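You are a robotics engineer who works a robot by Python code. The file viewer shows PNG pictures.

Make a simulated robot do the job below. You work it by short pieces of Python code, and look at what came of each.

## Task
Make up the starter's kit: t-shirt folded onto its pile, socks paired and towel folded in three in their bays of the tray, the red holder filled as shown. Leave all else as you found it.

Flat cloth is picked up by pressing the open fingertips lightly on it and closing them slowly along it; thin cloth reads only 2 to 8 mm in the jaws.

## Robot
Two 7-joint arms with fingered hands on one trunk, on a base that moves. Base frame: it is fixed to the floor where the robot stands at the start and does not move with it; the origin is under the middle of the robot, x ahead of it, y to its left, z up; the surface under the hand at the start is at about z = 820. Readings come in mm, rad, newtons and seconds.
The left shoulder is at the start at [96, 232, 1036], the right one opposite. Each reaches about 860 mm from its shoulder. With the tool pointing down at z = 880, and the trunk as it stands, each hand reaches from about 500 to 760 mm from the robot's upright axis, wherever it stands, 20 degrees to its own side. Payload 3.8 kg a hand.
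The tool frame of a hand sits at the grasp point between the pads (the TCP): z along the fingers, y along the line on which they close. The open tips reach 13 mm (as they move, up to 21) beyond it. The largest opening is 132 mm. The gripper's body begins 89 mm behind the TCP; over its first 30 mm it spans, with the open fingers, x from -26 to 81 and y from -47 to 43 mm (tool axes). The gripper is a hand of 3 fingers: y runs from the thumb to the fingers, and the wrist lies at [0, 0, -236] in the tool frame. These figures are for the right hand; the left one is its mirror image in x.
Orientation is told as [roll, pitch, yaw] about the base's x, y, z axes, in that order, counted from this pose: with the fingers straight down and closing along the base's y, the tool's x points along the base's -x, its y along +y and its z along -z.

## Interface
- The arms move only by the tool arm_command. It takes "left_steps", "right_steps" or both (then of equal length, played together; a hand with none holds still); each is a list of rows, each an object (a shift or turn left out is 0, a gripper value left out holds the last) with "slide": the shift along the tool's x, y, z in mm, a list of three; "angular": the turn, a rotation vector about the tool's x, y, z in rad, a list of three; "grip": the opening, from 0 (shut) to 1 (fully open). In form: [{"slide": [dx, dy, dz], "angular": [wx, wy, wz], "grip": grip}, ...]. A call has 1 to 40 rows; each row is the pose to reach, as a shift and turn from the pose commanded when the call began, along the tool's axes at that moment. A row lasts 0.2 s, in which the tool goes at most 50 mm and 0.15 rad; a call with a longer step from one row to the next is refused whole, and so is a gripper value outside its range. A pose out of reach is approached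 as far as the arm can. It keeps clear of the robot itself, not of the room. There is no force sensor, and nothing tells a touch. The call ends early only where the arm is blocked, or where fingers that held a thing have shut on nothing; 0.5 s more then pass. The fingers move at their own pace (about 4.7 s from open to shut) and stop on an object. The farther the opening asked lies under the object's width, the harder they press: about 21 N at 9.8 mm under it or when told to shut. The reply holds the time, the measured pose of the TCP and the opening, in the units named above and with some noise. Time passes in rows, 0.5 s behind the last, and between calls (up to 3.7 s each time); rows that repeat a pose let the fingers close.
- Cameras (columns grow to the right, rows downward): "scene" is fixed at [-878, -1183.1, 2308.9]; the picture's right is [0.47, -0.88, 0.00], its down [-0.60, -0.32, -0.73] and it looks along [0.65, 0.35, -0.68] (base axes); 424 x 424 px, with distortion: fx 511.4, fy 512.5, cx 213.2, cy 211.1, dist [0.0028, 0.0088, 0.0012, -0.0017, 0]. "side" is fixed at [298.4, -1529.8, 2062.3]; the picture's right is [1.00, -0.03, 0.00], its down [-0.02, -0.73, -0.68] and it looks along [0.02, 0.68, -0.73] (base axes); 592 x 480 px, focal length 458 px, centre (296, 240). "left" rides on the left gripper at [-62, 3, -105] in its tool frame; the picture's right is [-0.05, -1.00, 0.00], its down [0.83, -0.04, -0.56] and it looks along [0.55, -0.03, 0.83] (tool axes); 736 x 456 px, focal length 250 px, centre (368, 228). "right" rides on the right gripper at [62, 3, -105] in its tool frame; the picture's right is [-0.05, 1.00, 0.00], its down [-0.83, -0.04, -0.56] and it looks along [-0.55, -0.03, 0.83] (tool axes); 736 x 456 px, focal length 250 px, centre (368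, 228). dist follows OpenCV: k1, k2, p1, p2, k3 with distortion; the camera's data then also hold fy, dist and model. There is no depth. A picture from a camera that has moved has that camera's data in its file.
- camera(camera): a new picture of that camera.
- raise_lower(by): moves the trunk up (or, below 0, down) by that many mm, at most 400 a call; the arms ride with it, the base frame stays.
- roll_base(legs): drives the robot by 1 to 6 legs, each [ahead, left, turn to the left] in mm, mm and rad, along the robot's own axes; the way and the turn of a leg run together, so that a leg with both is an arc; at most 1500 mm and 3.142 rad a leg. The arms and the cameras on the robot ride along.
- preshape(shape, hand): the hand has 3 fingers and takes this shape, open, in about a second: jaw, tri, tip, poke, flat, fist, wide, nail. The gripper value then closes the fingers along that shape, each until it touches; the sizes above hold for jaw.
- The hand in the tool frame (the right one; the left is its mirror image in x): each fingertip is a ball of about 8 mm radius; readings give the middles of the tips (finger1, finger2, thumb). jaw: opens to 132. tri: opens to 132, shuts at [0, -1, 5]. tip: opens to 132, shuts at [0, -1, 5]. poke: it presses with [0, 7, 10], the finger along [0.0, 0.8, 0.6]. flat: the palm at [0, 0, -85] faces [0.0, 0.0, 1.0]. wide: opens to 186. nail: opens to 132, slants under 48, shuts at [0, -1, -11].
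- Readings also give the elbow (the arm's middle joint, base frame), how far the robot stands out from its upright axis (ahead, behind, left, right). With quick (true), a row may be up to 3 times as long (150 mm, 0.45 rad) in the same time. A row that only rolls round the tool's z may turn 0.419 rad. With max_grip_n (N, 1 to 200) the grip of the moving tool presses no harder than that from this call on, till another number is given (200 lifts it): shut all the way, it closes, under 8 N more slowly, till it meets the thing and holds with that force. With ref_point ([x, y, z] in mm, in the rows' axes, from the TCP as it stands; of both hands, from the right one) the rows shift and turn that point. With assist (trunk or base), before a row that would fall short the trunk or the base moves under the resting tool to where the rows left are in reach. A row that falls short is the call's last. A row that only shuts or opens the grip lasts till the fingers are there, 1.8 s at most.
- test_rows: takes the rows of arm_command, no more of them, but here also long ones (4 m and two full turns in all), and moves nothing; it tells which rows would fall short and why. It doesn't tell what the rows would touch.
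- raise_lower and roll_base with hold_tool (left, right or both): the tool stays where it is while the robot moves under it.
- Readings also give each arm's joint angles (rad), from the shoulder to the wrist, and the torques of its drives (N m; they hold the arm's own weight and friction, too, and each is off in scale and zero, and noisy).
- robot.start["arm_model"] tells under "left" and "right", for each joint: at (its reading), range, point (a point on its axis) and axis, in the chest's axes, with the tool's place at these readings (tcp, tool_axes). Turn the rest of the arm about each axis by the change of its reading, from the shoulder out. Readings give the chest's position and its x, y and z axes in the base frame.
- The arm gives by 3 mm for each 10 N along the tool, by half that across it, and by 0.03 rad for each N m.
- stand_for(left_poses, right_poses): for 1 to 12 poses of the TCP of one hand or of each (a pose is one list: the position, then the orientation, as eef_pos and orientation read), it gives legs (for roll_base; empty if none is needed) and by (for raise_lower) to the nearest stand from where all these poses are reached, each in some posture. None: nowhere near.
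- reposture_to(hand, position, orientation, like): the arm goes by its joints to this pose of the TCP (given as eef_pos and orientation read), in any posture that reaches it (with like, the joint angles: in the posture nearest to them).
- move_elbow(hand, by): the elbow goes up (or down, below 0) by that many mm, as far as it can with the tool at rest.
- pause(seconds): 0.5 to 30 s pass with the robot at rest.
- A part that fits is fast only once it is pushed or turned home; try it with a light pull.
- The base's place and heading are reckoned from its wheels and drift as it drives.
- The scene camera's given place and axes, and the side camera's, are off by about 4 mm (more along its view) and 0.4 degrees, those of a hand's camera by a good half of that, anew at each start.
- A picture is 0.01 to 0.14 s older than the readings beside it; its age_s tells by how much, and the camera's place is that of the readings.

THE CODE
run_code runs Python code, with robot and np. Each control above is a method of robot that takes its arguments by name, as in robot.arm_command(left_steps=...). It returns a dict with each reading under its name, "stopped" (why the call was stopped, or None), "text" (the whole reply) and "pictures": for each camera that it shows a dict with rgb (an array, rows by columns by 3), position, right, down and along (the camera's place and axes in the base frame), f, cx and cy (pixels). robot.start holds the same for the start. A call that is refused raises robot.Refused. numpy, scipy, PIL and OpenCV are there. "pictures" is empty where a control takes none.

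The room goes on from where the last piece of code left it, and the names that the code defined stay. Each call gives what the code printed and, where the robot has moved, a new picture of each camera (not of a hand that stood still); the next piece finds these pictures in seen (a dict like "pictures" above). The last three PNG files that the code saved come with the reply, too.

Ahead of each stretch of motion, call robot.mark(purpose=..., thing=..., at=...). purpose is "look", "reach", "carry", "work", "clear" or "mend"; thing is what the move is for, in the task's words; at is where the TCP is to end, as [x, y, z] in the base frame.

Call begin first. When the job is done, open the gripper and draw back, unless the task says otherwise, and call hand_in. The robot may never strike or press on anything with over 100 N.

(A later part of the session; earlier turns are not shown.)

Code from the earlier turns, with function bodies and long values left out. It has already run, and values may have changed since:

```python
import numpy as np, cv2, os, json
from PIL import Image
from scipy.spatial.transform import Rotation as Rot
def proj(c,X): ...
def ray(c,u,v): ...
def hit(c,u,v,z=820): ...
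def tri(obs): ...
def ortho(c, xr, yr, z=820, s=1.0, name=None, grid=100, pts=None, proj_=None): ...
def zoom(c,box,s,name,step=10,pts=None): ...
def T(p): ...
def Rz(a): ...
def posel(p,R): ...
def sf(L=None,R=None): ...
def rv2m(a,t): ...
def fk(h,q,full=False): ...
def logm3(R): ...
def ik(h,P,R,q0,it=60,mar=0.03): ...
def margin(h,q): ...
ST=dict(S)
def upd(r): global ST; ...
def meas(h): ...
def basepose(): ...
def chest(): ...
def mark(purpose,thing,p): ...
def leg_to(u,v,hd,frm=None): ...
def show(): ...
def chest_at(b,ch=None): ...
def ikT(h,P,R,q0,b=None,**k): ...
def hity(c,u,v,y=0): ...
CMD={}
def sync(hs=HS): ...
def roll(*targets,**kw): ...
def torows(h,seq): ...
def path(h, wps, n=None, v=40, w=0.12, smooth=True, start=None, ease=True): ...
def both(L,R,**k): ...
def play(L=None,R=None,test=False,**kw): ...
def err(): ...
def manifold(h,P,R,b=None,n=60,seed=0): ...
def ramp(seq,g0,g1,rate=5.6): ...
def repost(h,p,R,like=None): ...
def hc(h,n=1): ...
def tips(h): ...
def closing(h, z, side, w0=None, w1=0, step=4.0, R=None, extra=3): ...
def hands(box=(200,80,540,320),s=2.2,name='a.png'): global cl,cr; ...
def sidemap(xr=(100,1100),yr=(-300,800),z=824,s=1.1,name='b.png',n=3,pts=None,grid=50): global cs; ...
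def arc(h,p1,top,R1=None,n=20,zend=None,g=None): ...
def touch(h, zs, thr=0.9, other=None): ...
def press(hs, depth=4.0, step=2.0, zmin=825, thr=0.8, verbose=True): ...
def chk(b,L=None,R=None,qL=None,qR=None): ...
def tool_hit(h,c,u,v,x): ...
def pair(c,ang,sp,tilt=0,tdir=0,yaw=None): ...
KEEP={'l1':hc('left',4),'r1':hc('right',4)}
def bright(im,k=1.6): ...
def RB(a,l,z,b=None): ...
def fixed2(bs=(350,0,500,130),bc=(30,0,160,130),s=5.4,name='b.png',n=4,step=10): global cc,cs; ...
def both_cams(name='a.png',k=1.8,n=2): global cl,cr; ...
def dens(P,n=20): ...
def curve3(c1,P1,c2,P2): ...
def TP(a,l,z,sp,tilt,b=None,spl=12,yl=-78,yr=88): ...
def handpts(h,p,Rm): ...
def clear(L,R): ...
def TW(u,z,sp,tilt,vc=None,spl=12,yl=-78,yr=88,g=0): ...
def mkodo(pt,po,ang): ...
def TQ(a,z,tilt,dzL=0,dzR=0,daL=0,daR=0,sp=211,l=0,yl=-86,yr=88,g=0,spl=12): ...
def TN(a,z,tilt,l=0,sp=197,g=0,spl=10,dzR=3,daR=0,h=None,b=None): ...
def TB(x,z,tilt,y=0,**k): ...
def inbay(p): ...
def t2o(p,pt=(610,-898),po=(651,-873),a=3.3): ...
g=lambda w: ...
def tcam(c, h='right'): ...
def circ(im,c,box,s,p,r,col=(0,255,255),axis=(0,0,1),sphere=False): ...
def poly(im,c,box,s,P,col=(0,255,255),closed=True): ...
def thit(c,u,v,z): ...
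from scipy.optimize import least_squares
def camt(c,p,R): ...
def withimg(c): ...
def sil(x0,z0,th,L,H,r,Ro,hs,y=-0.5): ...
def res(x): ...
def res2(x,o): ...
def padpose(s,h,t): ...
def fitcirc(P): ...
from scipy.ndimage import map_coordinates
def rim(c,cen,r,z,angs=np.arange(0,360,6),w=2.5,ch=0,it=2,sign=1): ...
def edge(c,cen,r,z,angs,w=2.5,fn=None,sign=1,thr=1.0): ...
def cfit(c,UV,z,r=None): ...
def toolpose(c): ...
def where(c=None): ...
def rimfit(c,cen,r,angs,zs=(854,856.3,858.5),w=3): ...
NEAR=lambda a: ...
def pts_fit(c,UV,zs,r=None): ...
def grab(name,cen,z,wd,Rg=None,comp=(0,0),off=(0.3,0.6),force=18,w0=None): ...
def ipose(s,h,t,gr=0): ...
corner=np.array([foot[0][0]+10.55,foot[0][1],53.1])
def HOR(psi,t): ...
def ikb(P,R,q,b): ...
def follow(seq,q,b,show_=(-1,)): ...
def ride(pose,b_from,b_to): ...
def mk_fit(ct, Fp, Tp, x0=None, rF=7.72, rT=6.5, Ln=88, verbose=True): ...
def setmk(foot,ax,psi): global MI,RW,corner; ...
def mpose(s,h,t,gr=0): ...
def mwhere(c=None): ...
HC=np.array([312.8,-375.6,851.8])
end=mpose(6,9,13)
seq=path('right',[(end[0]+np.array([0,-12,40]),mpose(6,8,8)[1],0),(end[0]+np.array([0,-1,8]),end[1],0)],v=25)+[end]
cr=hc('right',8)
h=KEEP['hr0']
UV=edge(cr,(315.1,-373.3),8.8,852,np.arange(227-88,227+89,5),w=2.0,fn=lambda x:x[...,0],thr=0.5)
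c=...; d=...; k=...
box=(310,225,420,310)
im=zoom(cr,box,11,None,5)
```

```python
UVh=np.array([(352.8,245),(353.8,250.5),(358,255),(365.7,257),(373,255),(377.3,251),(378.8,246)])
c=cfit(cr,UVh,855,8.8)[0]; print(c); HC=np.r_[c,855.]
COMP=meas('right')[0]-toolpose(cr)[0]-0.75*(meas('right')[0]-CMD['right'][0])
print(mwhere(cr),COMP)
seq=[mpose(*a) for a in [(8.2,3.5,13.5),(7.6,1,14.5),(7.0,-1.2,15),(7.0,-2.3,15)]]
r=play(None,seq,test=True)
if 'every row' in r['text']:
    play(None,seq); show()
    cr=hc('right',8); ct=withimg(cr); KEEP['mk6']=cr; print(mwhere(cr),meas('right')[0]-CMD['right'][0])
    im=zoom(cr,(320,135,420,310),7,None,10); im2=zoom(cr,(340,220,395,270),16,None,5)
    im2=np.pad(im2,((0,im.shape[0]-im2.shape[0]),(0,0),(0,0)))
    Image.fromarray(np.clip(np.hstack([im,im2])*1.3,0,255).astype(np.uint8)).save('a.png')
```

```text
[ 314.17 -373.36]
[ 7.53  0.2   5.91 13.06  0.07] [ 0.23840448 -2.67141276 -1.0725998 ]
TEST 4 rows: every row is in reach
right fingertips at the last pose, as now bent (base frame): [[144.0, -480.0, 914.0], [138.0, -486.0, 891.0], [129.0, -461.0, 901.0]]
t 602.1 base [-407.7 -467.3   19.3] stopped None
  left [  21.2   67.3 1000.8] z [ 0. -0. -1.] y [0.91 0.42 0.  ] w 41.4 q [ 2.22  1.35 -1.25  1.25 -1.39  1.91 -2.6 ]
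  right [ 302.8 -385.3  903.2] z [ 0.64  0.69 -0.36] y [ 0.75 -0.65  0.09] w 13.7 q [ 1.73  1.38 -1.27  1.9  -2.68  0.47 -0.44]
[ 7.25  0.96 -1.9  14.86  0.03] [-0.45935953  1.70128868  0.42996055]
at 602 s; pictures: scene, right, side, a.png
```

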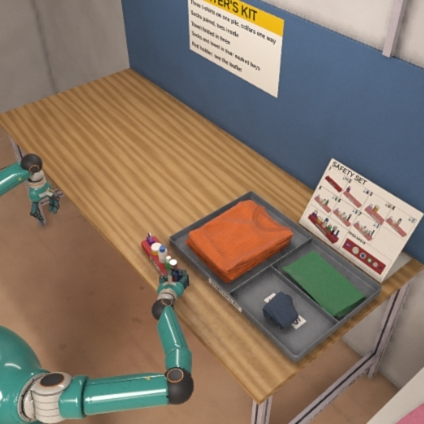

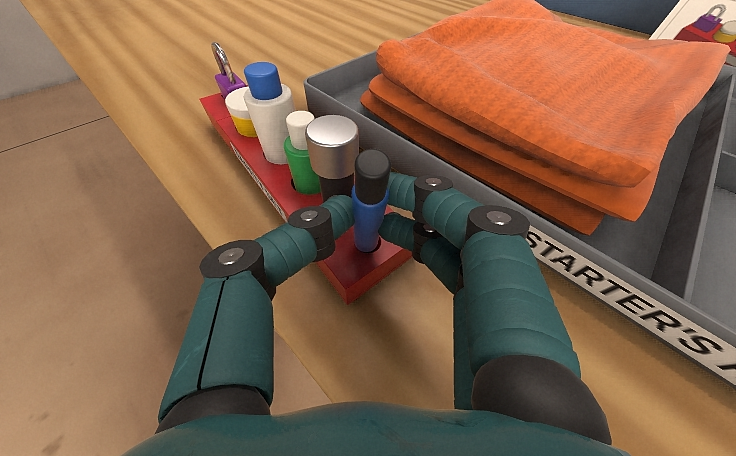

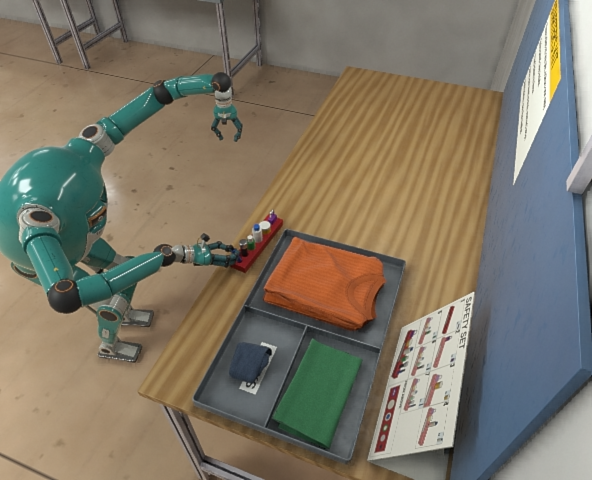

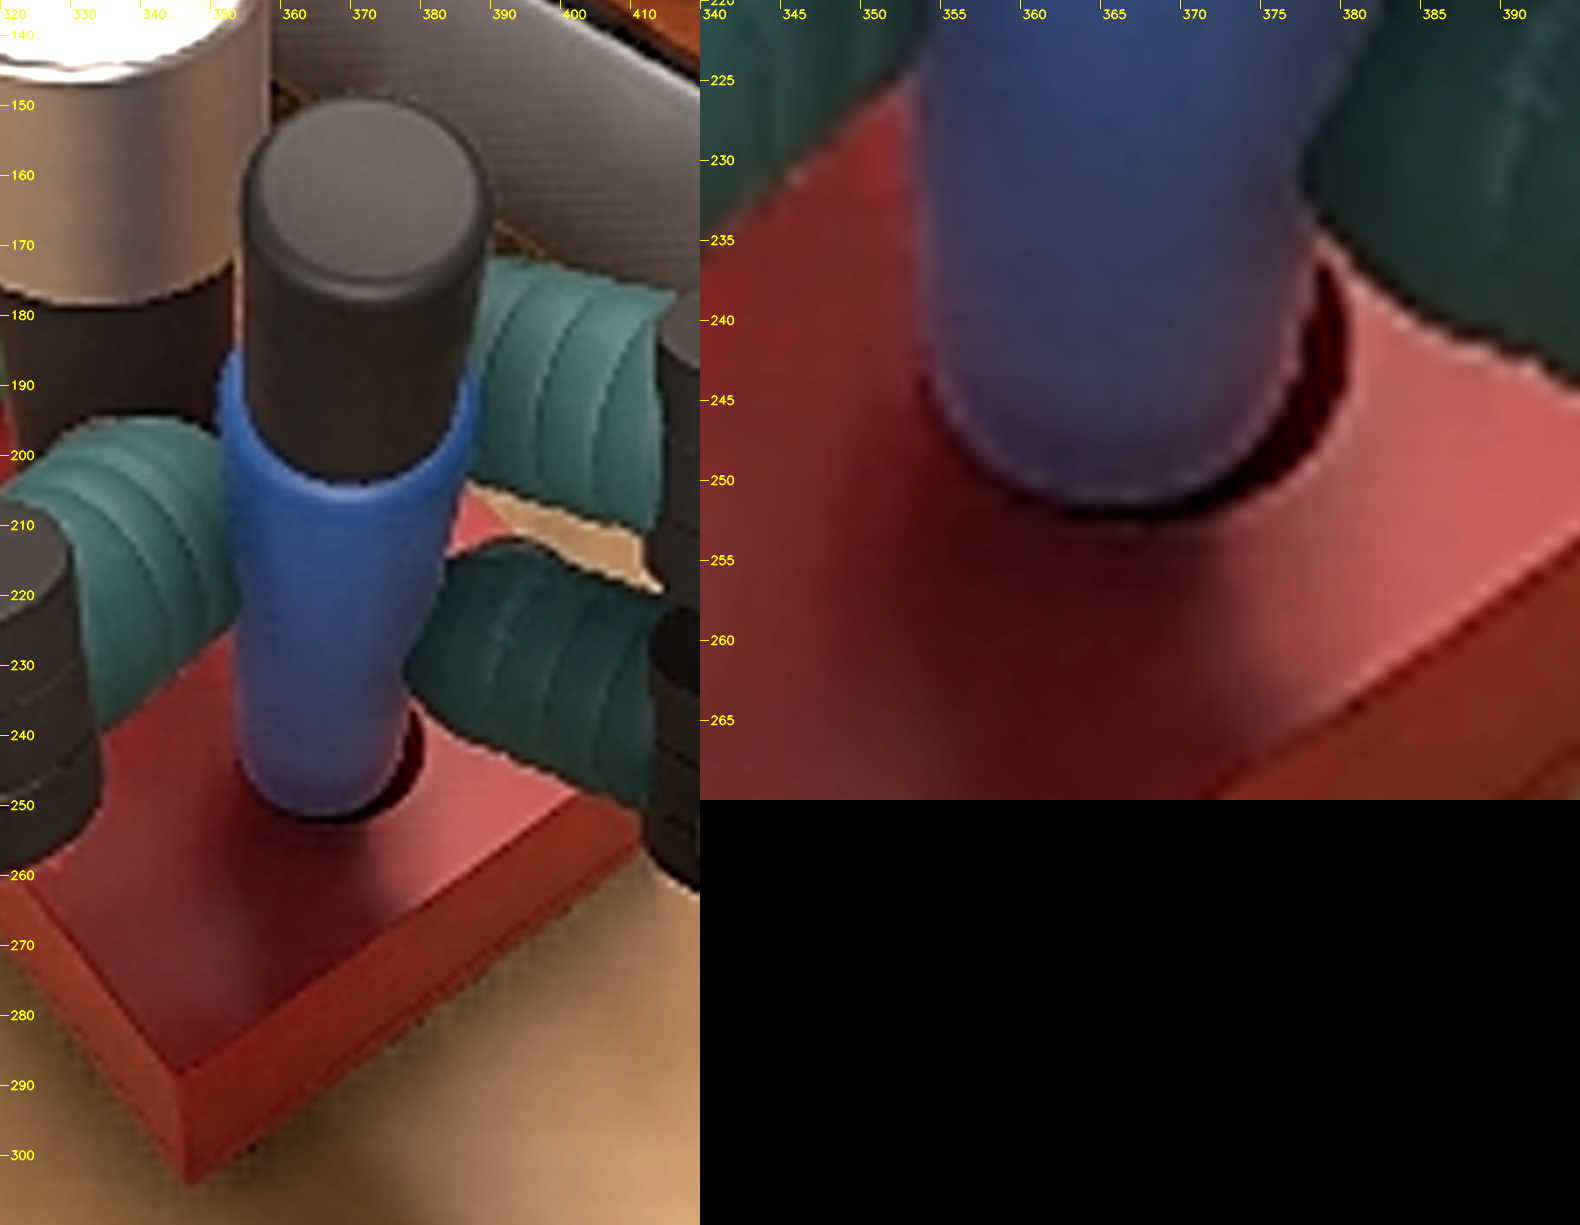

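```python
COMP=COMP-RW[:,1]*0.85+np.array([0,0,-0.2])
seq=[mpose(*a) for a in [(7.2,-2.4,15),(7.6,-2.7,13.5),(7.8,-2.8,11)]]
play(None,seq); show()
cr=hc('right',8); ct=withimg(cr); KEEP['mk7']=cr; print(mwhere(cr),meas('right')[0]-CMD['right'][0])
def mkview():
    im=zoom(cr,(320,135,420,310),5,None,10); im2=zoom(cr,(340,215,395,269.6),16,None,5)
    im2=np.pad(im2,((0,max(0,im.shape[0]-im2.shape[0])),(0,0),(0,0)))[:im.shape[0]]
    Image.fromarray(np.clip(np.hstack([im,im2])*1.4,0,255).astype(np.uint8)).save('a.png')
mkview()
```

```text
t 603.2 base [-407.7 -467.3   19.3] stopped None
  left [  21.3   67.  1000.6] z [ 0.  0. -1.] y [0.91 0.42 0.  ] w 41.4 q [ 2.22  1.35 -1.25  1.25 -1.39  1.91 -2.6 ]
  right [ 305.7 -383.5  903.1] z [ 0.62  0.67 -0.42] y [ 0.76 -0.65  0.09] w 13.3 q [ 1.84  1.37 -1.37  1.87 -2.51  0.48 -0.56]
[ 7.24  0.34 -2.65 10.93 -0.1 ] [-0.03776257  2.01257982  0.55130586]
at 603 s; pictures: scene, right, side, a.png
```

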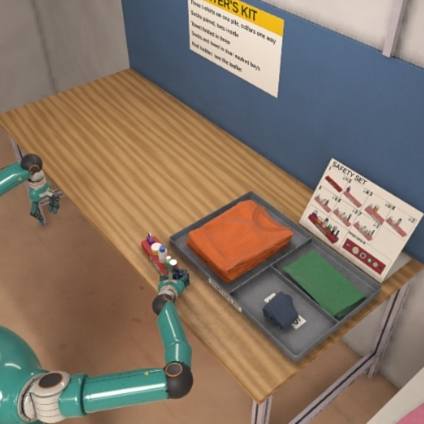

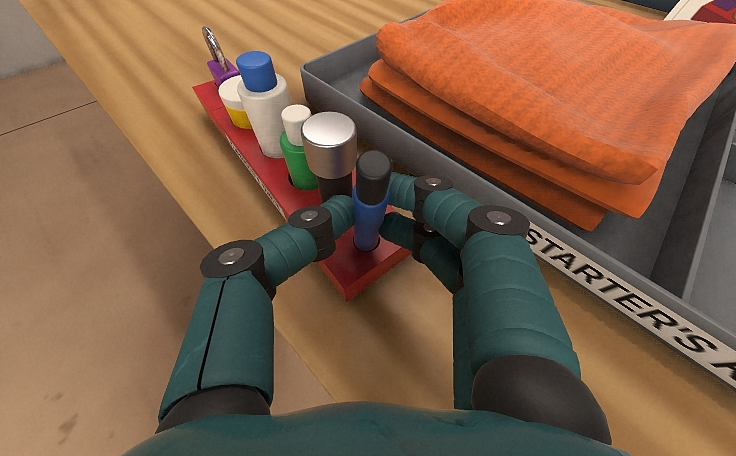

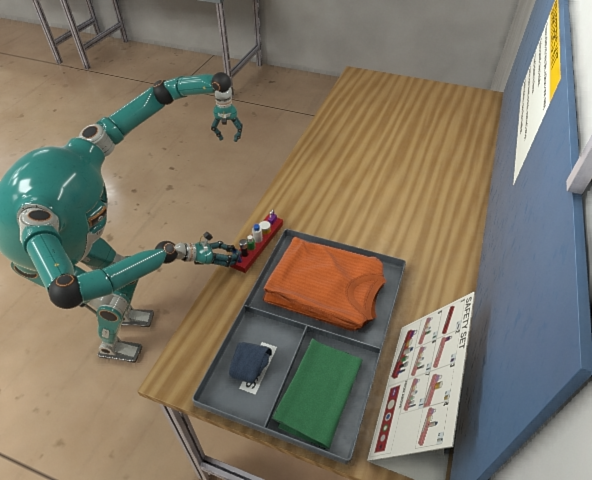

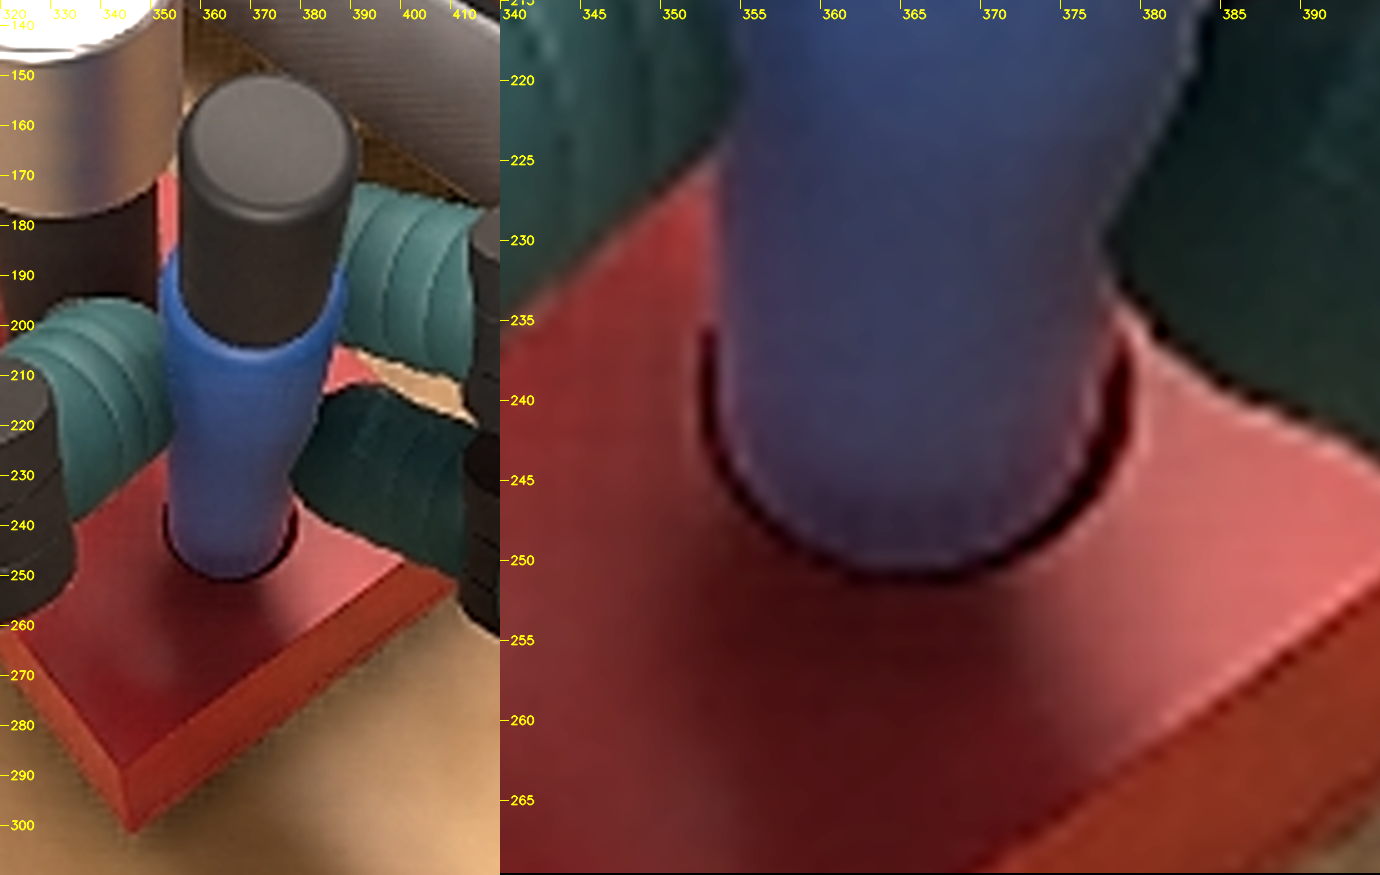

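```python
COMP=COMP-RW[:,1]*0.2
seq=[mpose(*a) for a in [(8.7,-2.5,11),(9.2,-2.6,10),(9.2,-2.9,7),(9.1,-3.3,4),(9.0,-4.3,1.5)]]
play(None,seq); show()
cr=hc('right',8); ct=withimg(cr); KEEP['mk8']=cr; print(mwhere(cr),meas('right')[0]-CMD['right'][0])
mkview()
```

```text
t 604.6 base [-407.7 -467.3   19.3] stopped None
  left [  21.4   67.2 1000.6] z [ 0.  0. -1.] y [0.91 0.42 0.  ] w 41.4 q [ 2.22  1.35 -1.25  1.25 -1.39  1.91 -2.6 ]
  right [ 310.9 -379.1  900.9] z [ 0.57  0.61 -0.56] y [ 0.76 -0.64  0.08] w 13.3 q [ 2.04  1.33 -1.52  1.78 -2.11  0.55 -0.83]
[ 8.75 -0.7  -5.15  1.67 -0.26] [-0.0339835   1.18640191 -0.27573819]
at 605 s; pictures: scene, right, side, a.png
```

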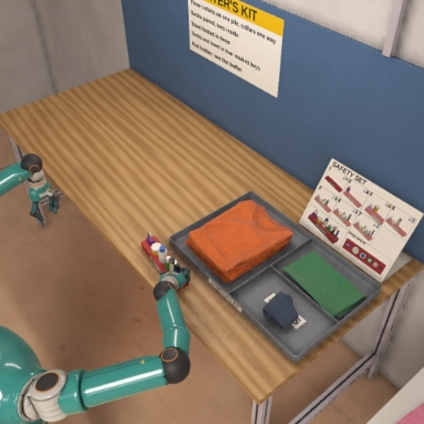

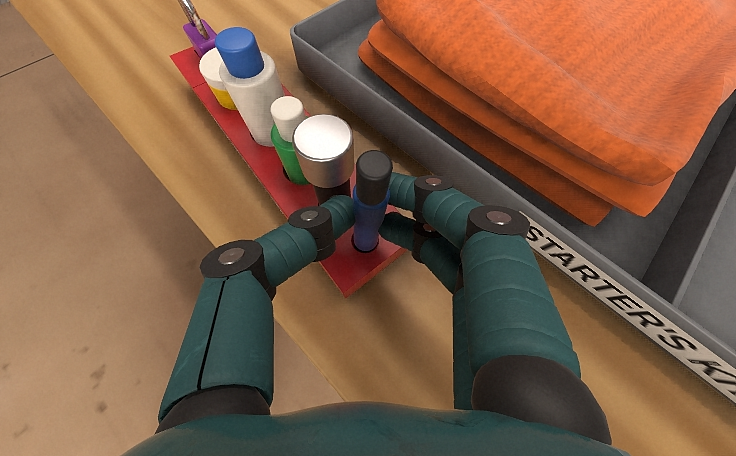

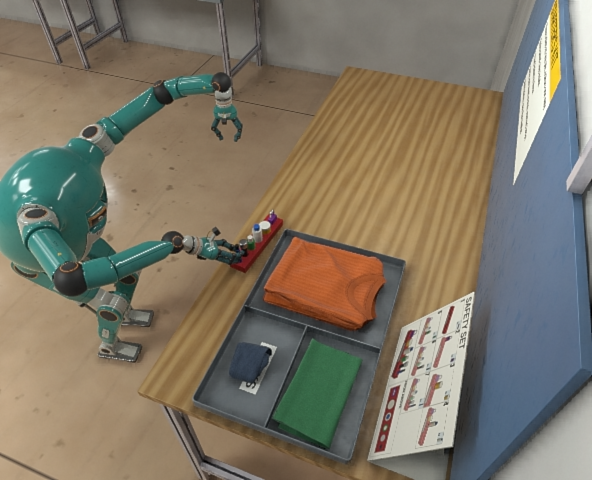

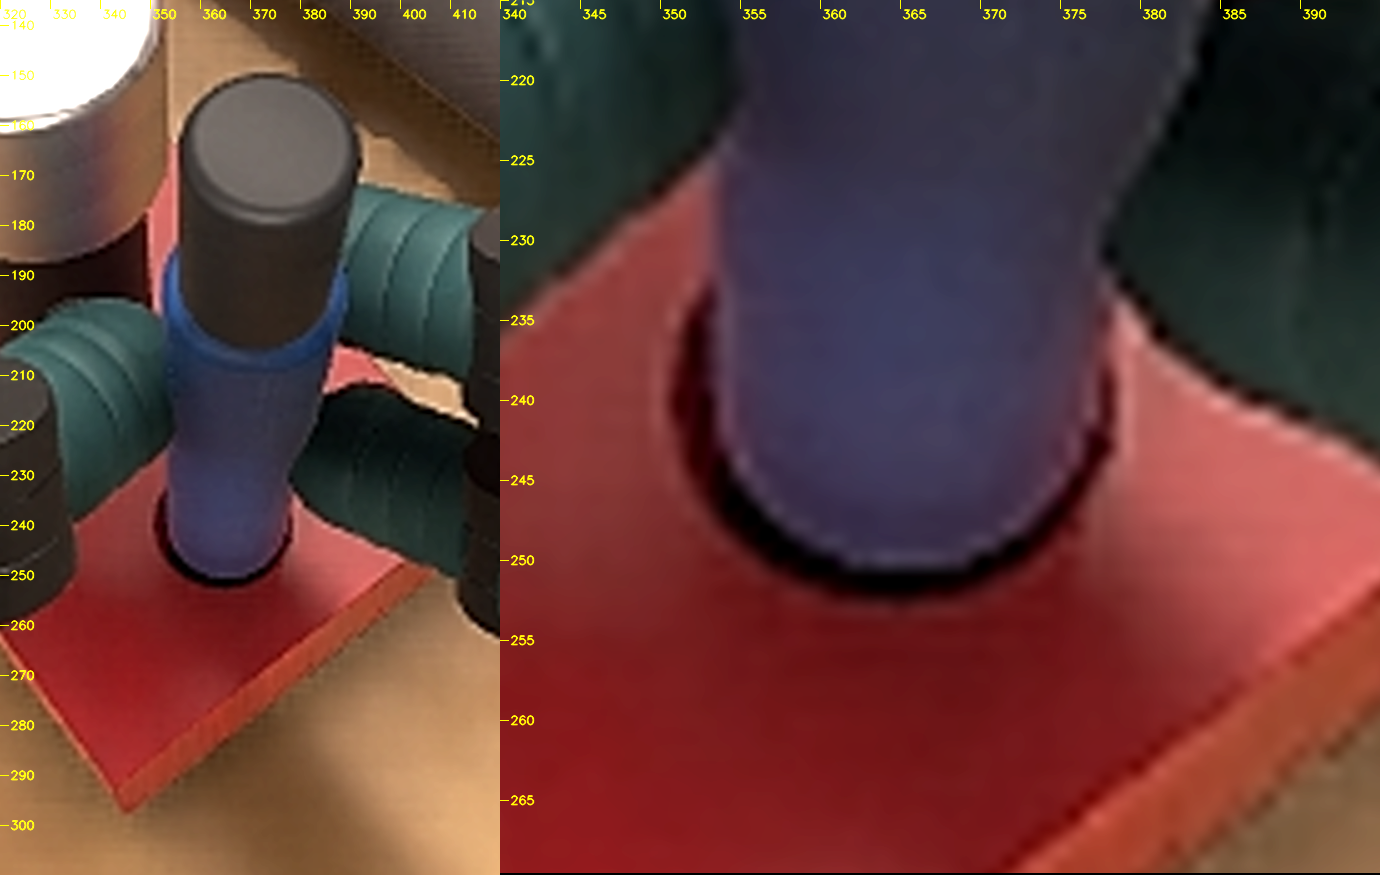

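```python
obs={'mk5':(344.7,292),'mk6':(345.4,288.6),'mk7':(343.3,288.7),'mk8':(342.5,292.3)}
holes={'mk5':UVh,'mk6':np.array([(353.5,243),(357,249.5),(366.5,252.8),(374.5,250.7),(379.3,246),(380.8,241)]),
 'mk7':np.array([(352.3,240),(354,245.5),(359,249.8),(365.5,251.6),(373,249.7),(378,245),(379.7,239.5)]),
 'mk8':np.array([(350.5,239.5),(352,245.5),(357,250.5),(364.5,252.6),(372,250.5),(377,245),(378.5,240)])}
for z in (849,852,855):
    print(z)
    for k in obs: print('  ',k,cfit(KEEP[k],holes[k],z),cfit(KEEP[k],holes[k],z,8.8)[0],hit(KEEP[k],*obs[k],z)[:2].round(1))
print(tri([(KEEP[k],*obs[k]) for k in obs]))
ims=[zoom(KEEP[k],(325,275,365,310),10,None,5) for k in obs]
ims2=[zoom(KEEP[k],(160,30,240,120),5,None,10)[:450,:400] for k in obs]
Image.fromarray(np.clip(np.vstack([np.hstack(ims),np.hstack(ims2)])*1.4,0,255).astype(np.uint8)).save('a.png')
```

```text
849
   mk5 (array([ 316.98, -370.59]), 9.57, 0.1) [ 316.25 -371.19] [ 283.3 -387.8]
   mk6 (array([ 316.81, -370.52]), 9.76, 0.15) [ 316.06 -371.39] [ 283.1 -388.2]
   mk7 (array([ 316.82, -370.37]), 9.64, 0.08) [ 316.12 -371.08] [ 282.5 -387.7]
   mk8 (array([ 314.29, -373.09]), 9.59, 0.05) [ 313.66 -373.8 ] [ 280.4 -390.8]
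852
   mk5 (array([ 315.77, -371.81]), 9.39, 0.1) [ 315.21 -372.28] [ 282.7 -388.7]
   mk6 (array([ 315.45, -371.87]), 9.56, 0.15) [ 314.83 -372.58] [ 282.4 -389.2]
   mk7 (array([ 315.64, -371.54]), 9.45, 0.08) [ 315.08 -372.11] [ 282.  -388.6]
   mk8 (array([ 313.52, -373.84]), 9.41, 0.05) [ 313.02 -374.39] [ 280.2 -391.2]
855
   mk5 (array([ 314.56, -373.03]), 9.21, 0.1) [ 314.17 -373.36] [ 282.2 -389.6]
   mk6 (array([ 314.09, -373.23]), 9.37, 0.14) [ 313.61 -373.76] [ 281.7 -390.2]
   mk7 (array([ 314.46, -372.72]), 9.27, 0.08) [ 314.06 -373.13] [ 281.5 -389.4]
   mk8 (array([ 312.75, -374.6 ]), 9.23, 0.05) [ 312.38 -374.99] [ 280.1 -391.6]
(array([ 279.73548989, -392.90919195,  865.2063131 ]), array([0.5, 0.7, 0.6, 0.2]))
at 605 s; pictures: a.png
```

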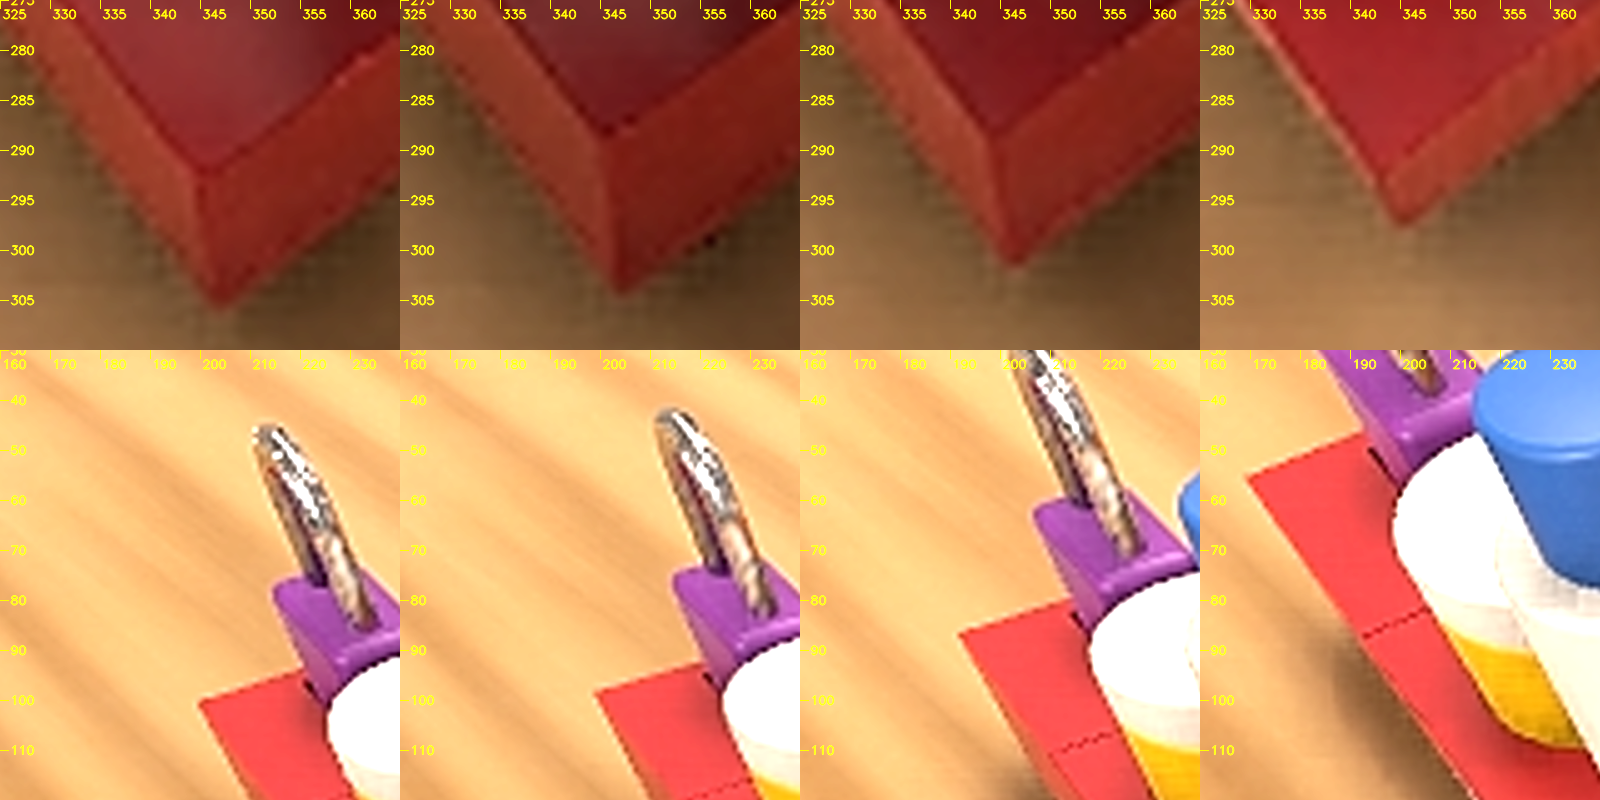

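```python
A=[ortho(KEEP[k],(240,460),(-460,-100),855,2.4,None,20) for k in ('mk7','mk8')]
Image.fromarray(np.clip(np.vstack(A)*1.25,0,255).astype(np.uint8)).save('a.png')
h=KEEP['to3']; 
zz=[zoom(h,(295,70,435,100),8,None,10),zoom(h,(310,335,450,365),8,None,10)]
Image.fromarray(np.vstack(zz)).save('b.png')
for k in ('mk5','mk6','mk7','mk8'):
    p,R=toolpose(KEEP[k]); print(k,p.round(1),KEEP[k]['position'].round(1))
print(ST['right_joint torques'])
```

```text
mk5 [ 303.7 -383.4  912.3] [ 252.5 -435.5 1008.9]
mk6 [ 302.2 -383.8  904.3] [ 249.  -438.1  998.5]
mk7 [ 305.  -381.5  904. ] [ 256.1 -430.9 1003.2]
mk8 [ 310.4 -377.1  901.6] [ 272.6 -413.8 1010.7]
[9.77, 3.07, 10.01, -0.77, -0.56, -0.64, 0.24]
at 605 s; pictures: a.png, b.png
```

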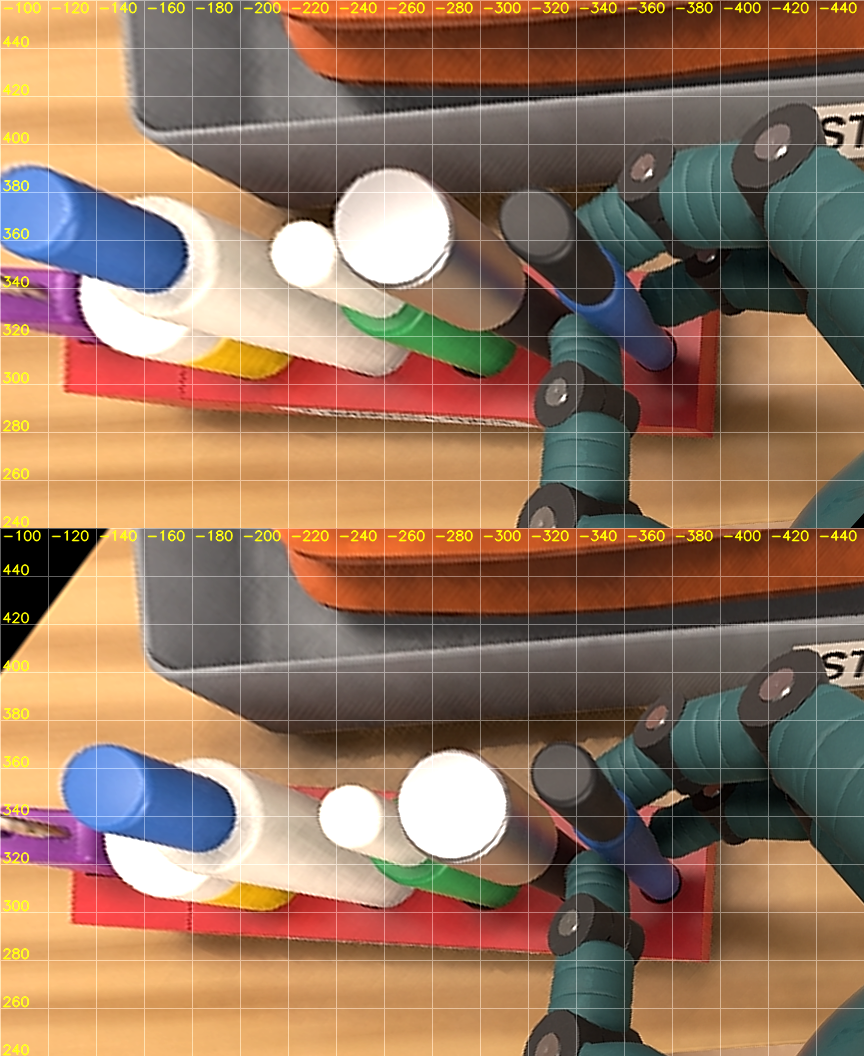

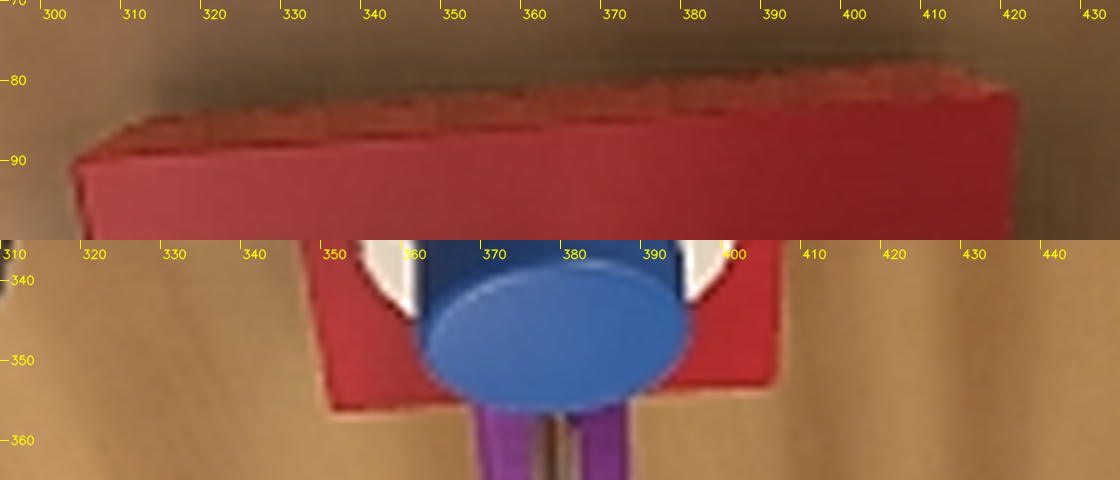

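```python
h=KEEP['to3']
n1,n2,f1,f2=[hit(h,u,v,855.4) for u,v in [(304.3,90),(422.3,81.8),(351.2,356.6),(407.3,353.2)]]
print('to3 widths',np.linalg.norm(n1-n2),np.linalg.norm(f1-f2),'len',np.linalg.norm(n1-f1),np.linalg.norm(n2-f2))
c5=rim(h,(316,-380.5),8.8,855.4); d=(n1-n2)[:2]/np.linalg.norm(n1-n2); print(c5,(c5[0]-n2[:2])@d,(c5[0]-n2[:2])@np.array([-d[1],d[0]]))
def lineedge(c,p0,p1,n=25,w=3,ch=0):
    img=c['rgb'].astype(float); img=img[...,0]-img[...,1] if ch==1 else img[...,0]
    p0=np.array(p0,float);p1=np.array(p1,float); t=(p1-p0)/np.linalg.norm(p1-p0); nn=np.array([-t[1],t[0]]); out=[]
    for a in np.linspace(0,1,n):
        q=p0+a*(p1-p0); s=np.linspace(-w,w,61); P=q+np.outer(s,nn)
        v=map_coordinates(img,[P[:,1],P[:,0]],order=3); gq=np.abs(np.convolve(np.gradient(v),np.ones(7)/7,'same')); out.append(P[np.argmax(gq[4:-4])+4])
    return np.array(out)
D={'mk5':dict(nc=(344.7,292),far=(199.8,100.3),seam=(216.8,124),end=[(349,288.8),(402,251)]),
   'mk6':dict(nc=(345.4,288.6),far=(198.7,98.3),seam=None,end=[(350,285.5),(400,250)]),
   'mk7':dict(nc=(343.3,288.7),far=(191.6,86.7),seam=(209.2,111.2),end=[(348,285.2),(398,248.7)]),
   'mk8':dict(nc=(342.5,293),far=(169.2,55.3),seam=(192.3,87.5),end=[(347,289.5),(398,249)])}
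Lh=(np.linalg.norm(n1-f1)+np.linalg.norm(n2-f2))/2
for Lh_ in (Lh,):
  for k,o in D.items():
    c=KEEP[k]; cen=cfit(c,holes[k],855)[0]
    UVr=edge(c,cen,9.2,855,np.arange(227-85,227+86,5),w=1.0,fn=lambda x:x[...,0],thr=0.3)
    E=lineedge(c,*o['end'],w=2)
    def res(x):
        Rr=Rot.from_rotvec(np.radians(x[3:6])).as_matrix()@Rz(-3.4); O=x[:3]
        def loc(uv):
            dd=ray(c,*uv); t=((O-c['position'])@Rr[:,2])/(dd@Rr[:,2]); return (Rr.T@(c['position']+t*dd-O))[:2]
        px=lambda P:proj(c,O+Rr@np.r_[P,0])
        out=list((px((0,0))-o['nc'])*2)+list((px((0,Lh_))-o['far'])*2)
        out+=[(np.linalg.norm(loc(u)-np.array([31.15,18.3]))-8.8)*1.0 for u in UVr]
        out+=[loc(u)[1]*1.0 for u in E]
        out+=[x[3]*1.5,x[4]*1.5]
        return out
    f=least_squares(res,[282,-390,855,0,0,0],loss='soft_l1',f_scale=0.4); x=f.x
    Rr=Rot.from_rotvec(np.radians(x[3:6])).as_matrix()@Rz(-3.4); hcen=x[:3]+Rr@np.array([31.15,18.3,0])
    p,R=toolpose(c); dd=(p+R@corner-hcen)@RW
    print(k,np.round(x,2),'hole',hcen.round(1),'near edge s,y,h',np.round([dd[0],dd[1],-dd[2]],2),'rms',np.std(f.fun).round(2))
```

```text
to3 widths 61.72335448730131 61.462950259428254 len 257.82647518034076 256.012486168579
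(array([ 316.02381444, -380.54457228]), np.float64(8.781310269543123), 60, np.float64(0.10371115707241411)) 30.93903897644921 18.153569281120003
mk5 [ 2.8127e+02 -3.9086e+02  8.5775e+02  4.7000e-01  2.0000e-02 -5.0000e-02] hole [ 313.5 -374.5  857.9] near edge s,y,h [6.24 0.44 3.04] rms 0.32
mk6 [ 2.8130e+02 -3.9057e+02  8.5534e+02  9.3000e-01  0.0000e+00  1.0000e-01] hole [ 313.5 -374.1  855.6] near edge s,y,h [ 6.23  0.94 -2.51] rms 0.34
mk7 [ 2.8090e+02 -3.9042e+02  8.5766e+02  1.8000e-01  2.0000e-02  4.0000e-02] hole [ 313.1 -374.   857.7] near edge s,y,h [ 6.03 -0.04 -5.35] rms 0.18
mk8 [ 2.7954e+02 -3.9218e+02  8.5868e+02 -7.0000e-02 -1.0000e-01 -6.0000e-02] hole [ 311.7 -375.8  858.7] near edge s,y,h [ 5.31 -0.82 -8.86] rms 0.22
at 605 s; pictures: none, as the robot has not moved
```

```python
COMP=COMP+RW[:,1]*0.45
seq=[mpose(*a) for a in [(9.9,-4.6,0.5),(10.2,-6,0),(10.2,-8,-0.5),(10.2,-10,-0.5)]]
play(None,seq); show()
cr=hc('right',8); ct=withimg(cr); KEEP['mk9']=cr; print(mwhere(cr),meas('right')[0]-CMD['right'][0],ST['right_joint torques'])
mkview()
```

```text
t 605.6 base [-407.7 -467.3   19.3] stopped None
  left [  21.3   67.2 1000.5] z [ 0.  0. -1.] y [0.91 0.42 0.  ] w 41.4 q [ 2.22  1.35 -1.25  1.25 -1.39  1.91 -2.6 ]
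  right [ 311.1 -377.6  895.1] z [ 0.55  0.59 -0.59] y [ 0.77 -0.64  0.08] w 13.3 q [ 2.05  1.31 -1.54  1.76 -2.05  0.57 -0.88]
[ 9.580e+00 -1.000e-02 -1.073e+01 -5.400e-01 -1.000e-01] [ 0.02855775  1.90720208 -0.22101183] [9.39, 2.66, 9.83, -1.0, -0.56, -0.84, 0.29]
at 606 s; pictures: scene, right, side, a.png
```

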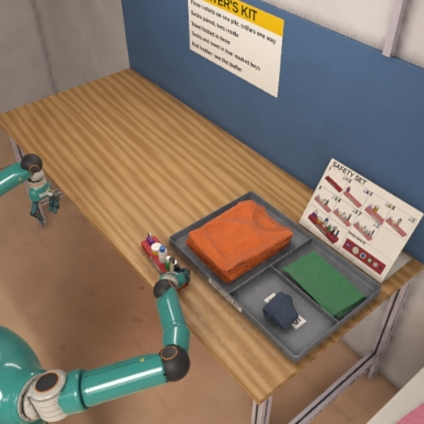

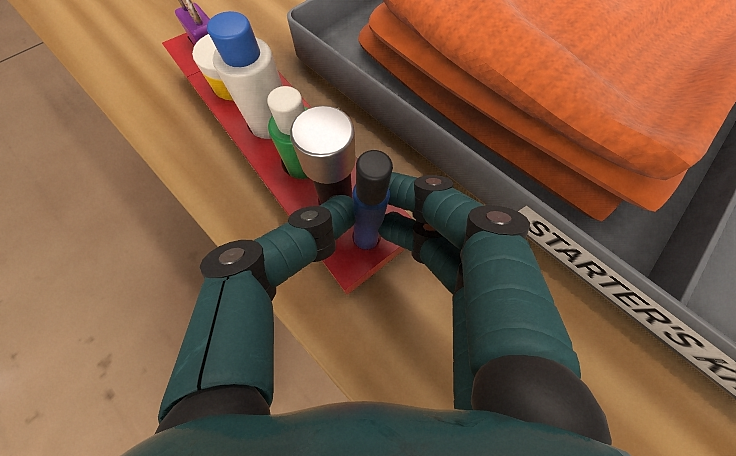

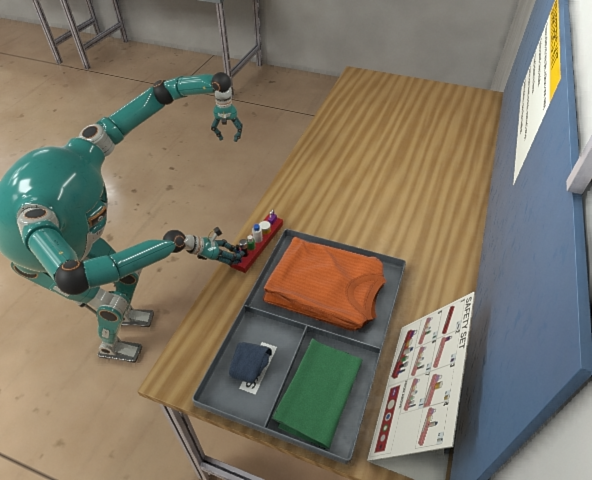

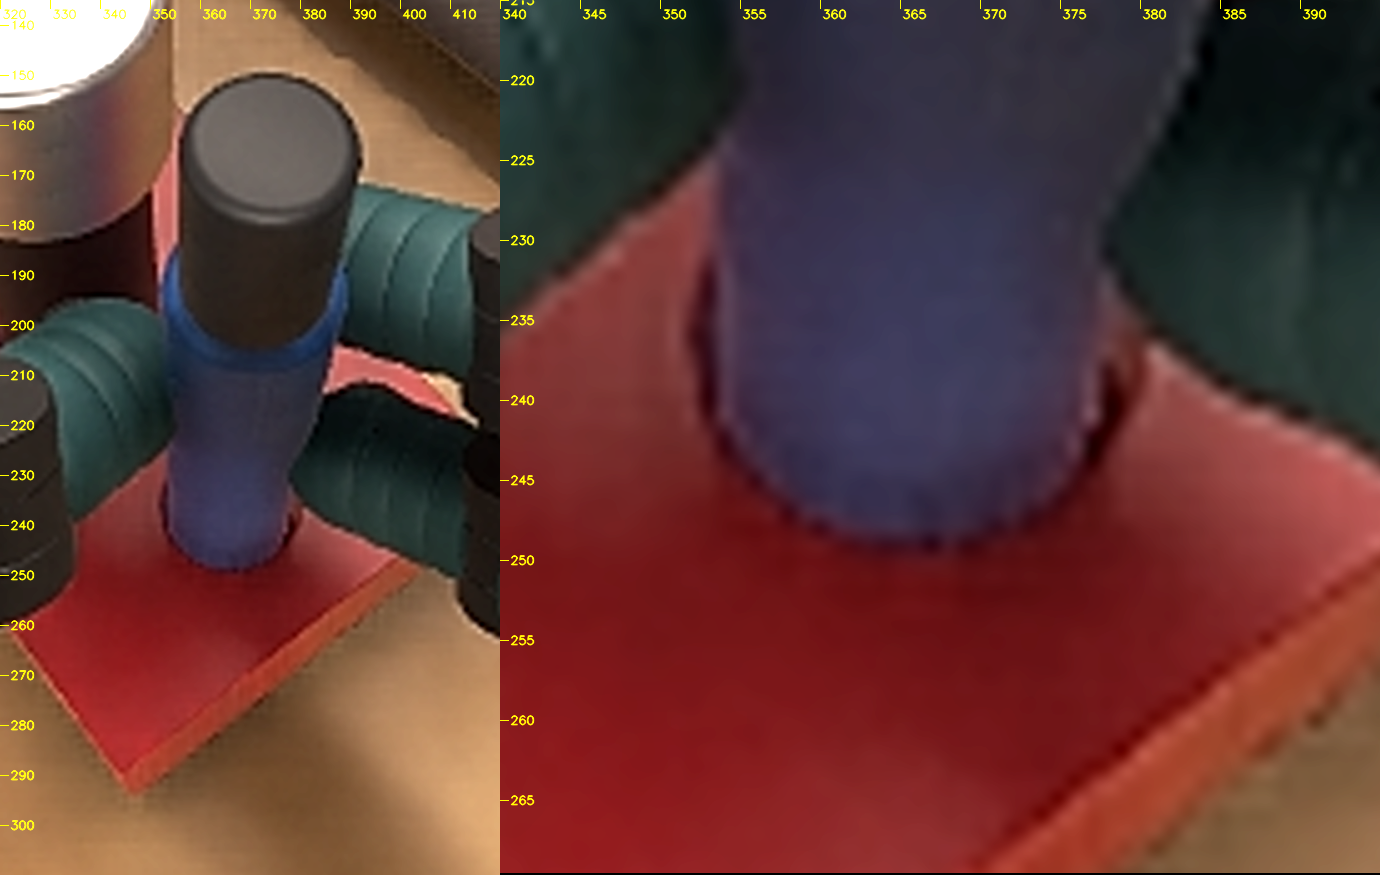

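```python
seq=[mpose(*a) for a in [(10.2,-13.5,-0.5),(10.2,-17.5,-0.5),(10.2,-21,-0.5),(10.2,-23.5,-0.5),(10.2,-25,-0.5)]]
play(None,seq); show()
cr=hc('right',8); ct=withimg(cr); KEEP['mk10']=cr; print(mwhere(cr),meas('right')[0]-CMD['right'][0],ST['right_joint torques'])
mkview()
```

```text
t 606.9 base [-407.7 -467.3   19.3] stopped None
  left [  21.3   67.2 1000.6] z [ 0. -0. -1.] y [0.91 0.42 0.  ] w 41.4 q [ 2.22  1.35 -1.25  1.25 -1.39  1.91 -2.6 ]
  right [ 311.3 -377.6  880.3] z [ 0.55  0.59 -0.59] y [ 0.76 -0.64  0.08] w 13.3 q [ 2.02  1.3  -1.53  1.76 -2.1   0.56 -0.85]
[  9.48   0.13 -25.28  -0.47  -0.05] [ 0.25164409  1.89195466 -0.02101183] [9.1, 2.56, 9.3, -0.83, -0.44, -0.63, 0.26]
at 607 s; pictures: scene, right, side, a.png
```

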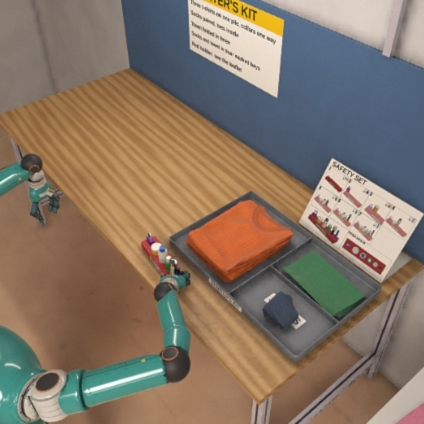

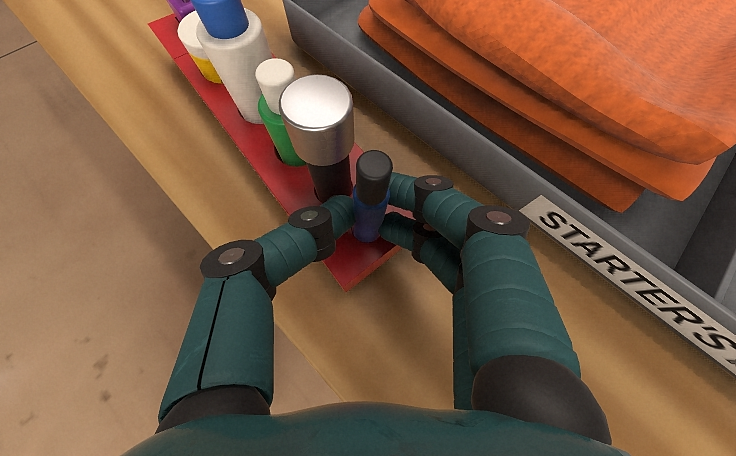

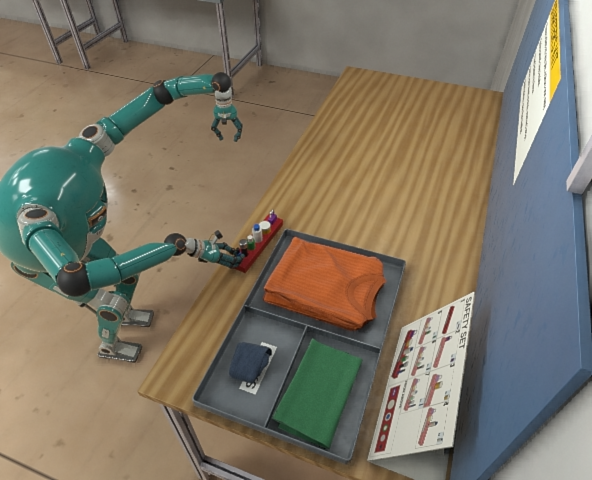

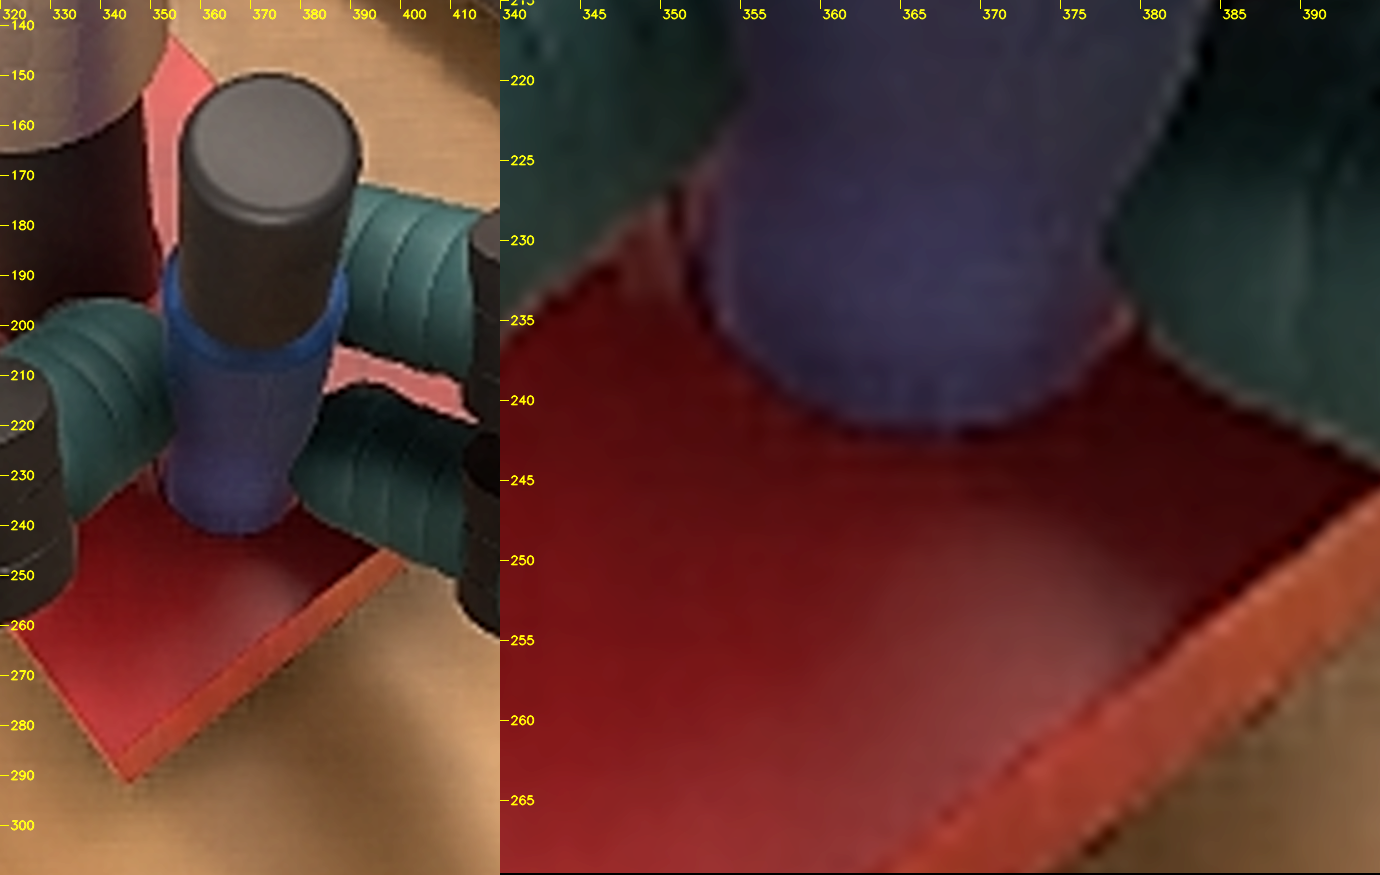

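```python
seq=[mpose(10.2,-26.5,-0.5),mpose(10.2,-27.8,-0.5)]
play(None,seq); print(meas('right')[0]-CMD['right'][0],ST['right_joint torques'])
pc,Rc=CMD['right']; nb=RW[:,0]; UP=np.array([0,0,1.])
endp=pc+nb*110+UP*85+np.array([0,-20,0])
mark('clear','marker',endp)
seq=[(pc+UP*0.5,Rc,g(20)),(pc+UP*1,Rc,g(25.5)),(pc+nb*4+UP*2,Rc,g(28))]
s2=path('right',[(pc+nb*35+UP*14,Rc,g(34)),(endp,HOR(47,52),g(60))],start=seq[-1],v=30)
r=play(None,seq+s2,test=True)
if 'every row' in r['text']:
    play(None,seq+s2); show()
    cr=hc('right',8); KEEP['end']=cr
    zoom(cr,(0,0,736,456),2.2,'a.png',50)
    fixed2(bs=(215,195,305,285),bc=(125,220,215,310),s=9,n=8)
```

```text
[-0.37107319  1.3069562   2.47898817] [7.13, 2.81, 6.87, -0.53, -0.2, -0.07, 0.31]
TEST 11 rows: every row is in reach
right fingertips at the last pose, as now bent (base frame): [[48.0, -540.0, 969.0], [36.0, -547.0, 950.0], [31.0, -521.0, 961.0]]
t 610.9 base [-407.7 -467.3   19.3] stopped None
  left [  21.2   67.3 1000.6] z [ 0. -0. -1.] y [0.91 0.42 0.  ] w 41.4 q [ 2.22  1.35 -1.25  1.25 -1.39  1.91 -2.6 ]
  right [ 235.8 -479.2  962.4] z [ 0.54  0.57 -0.62] y [ 0.73 -0.68  0.  ] w 59.0 q [ 2.11  1.71 -1.43  2.11 -1.79  0.7  -0.95]
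at 611 s; pictures: scene, right, side, a.png, b.png
```

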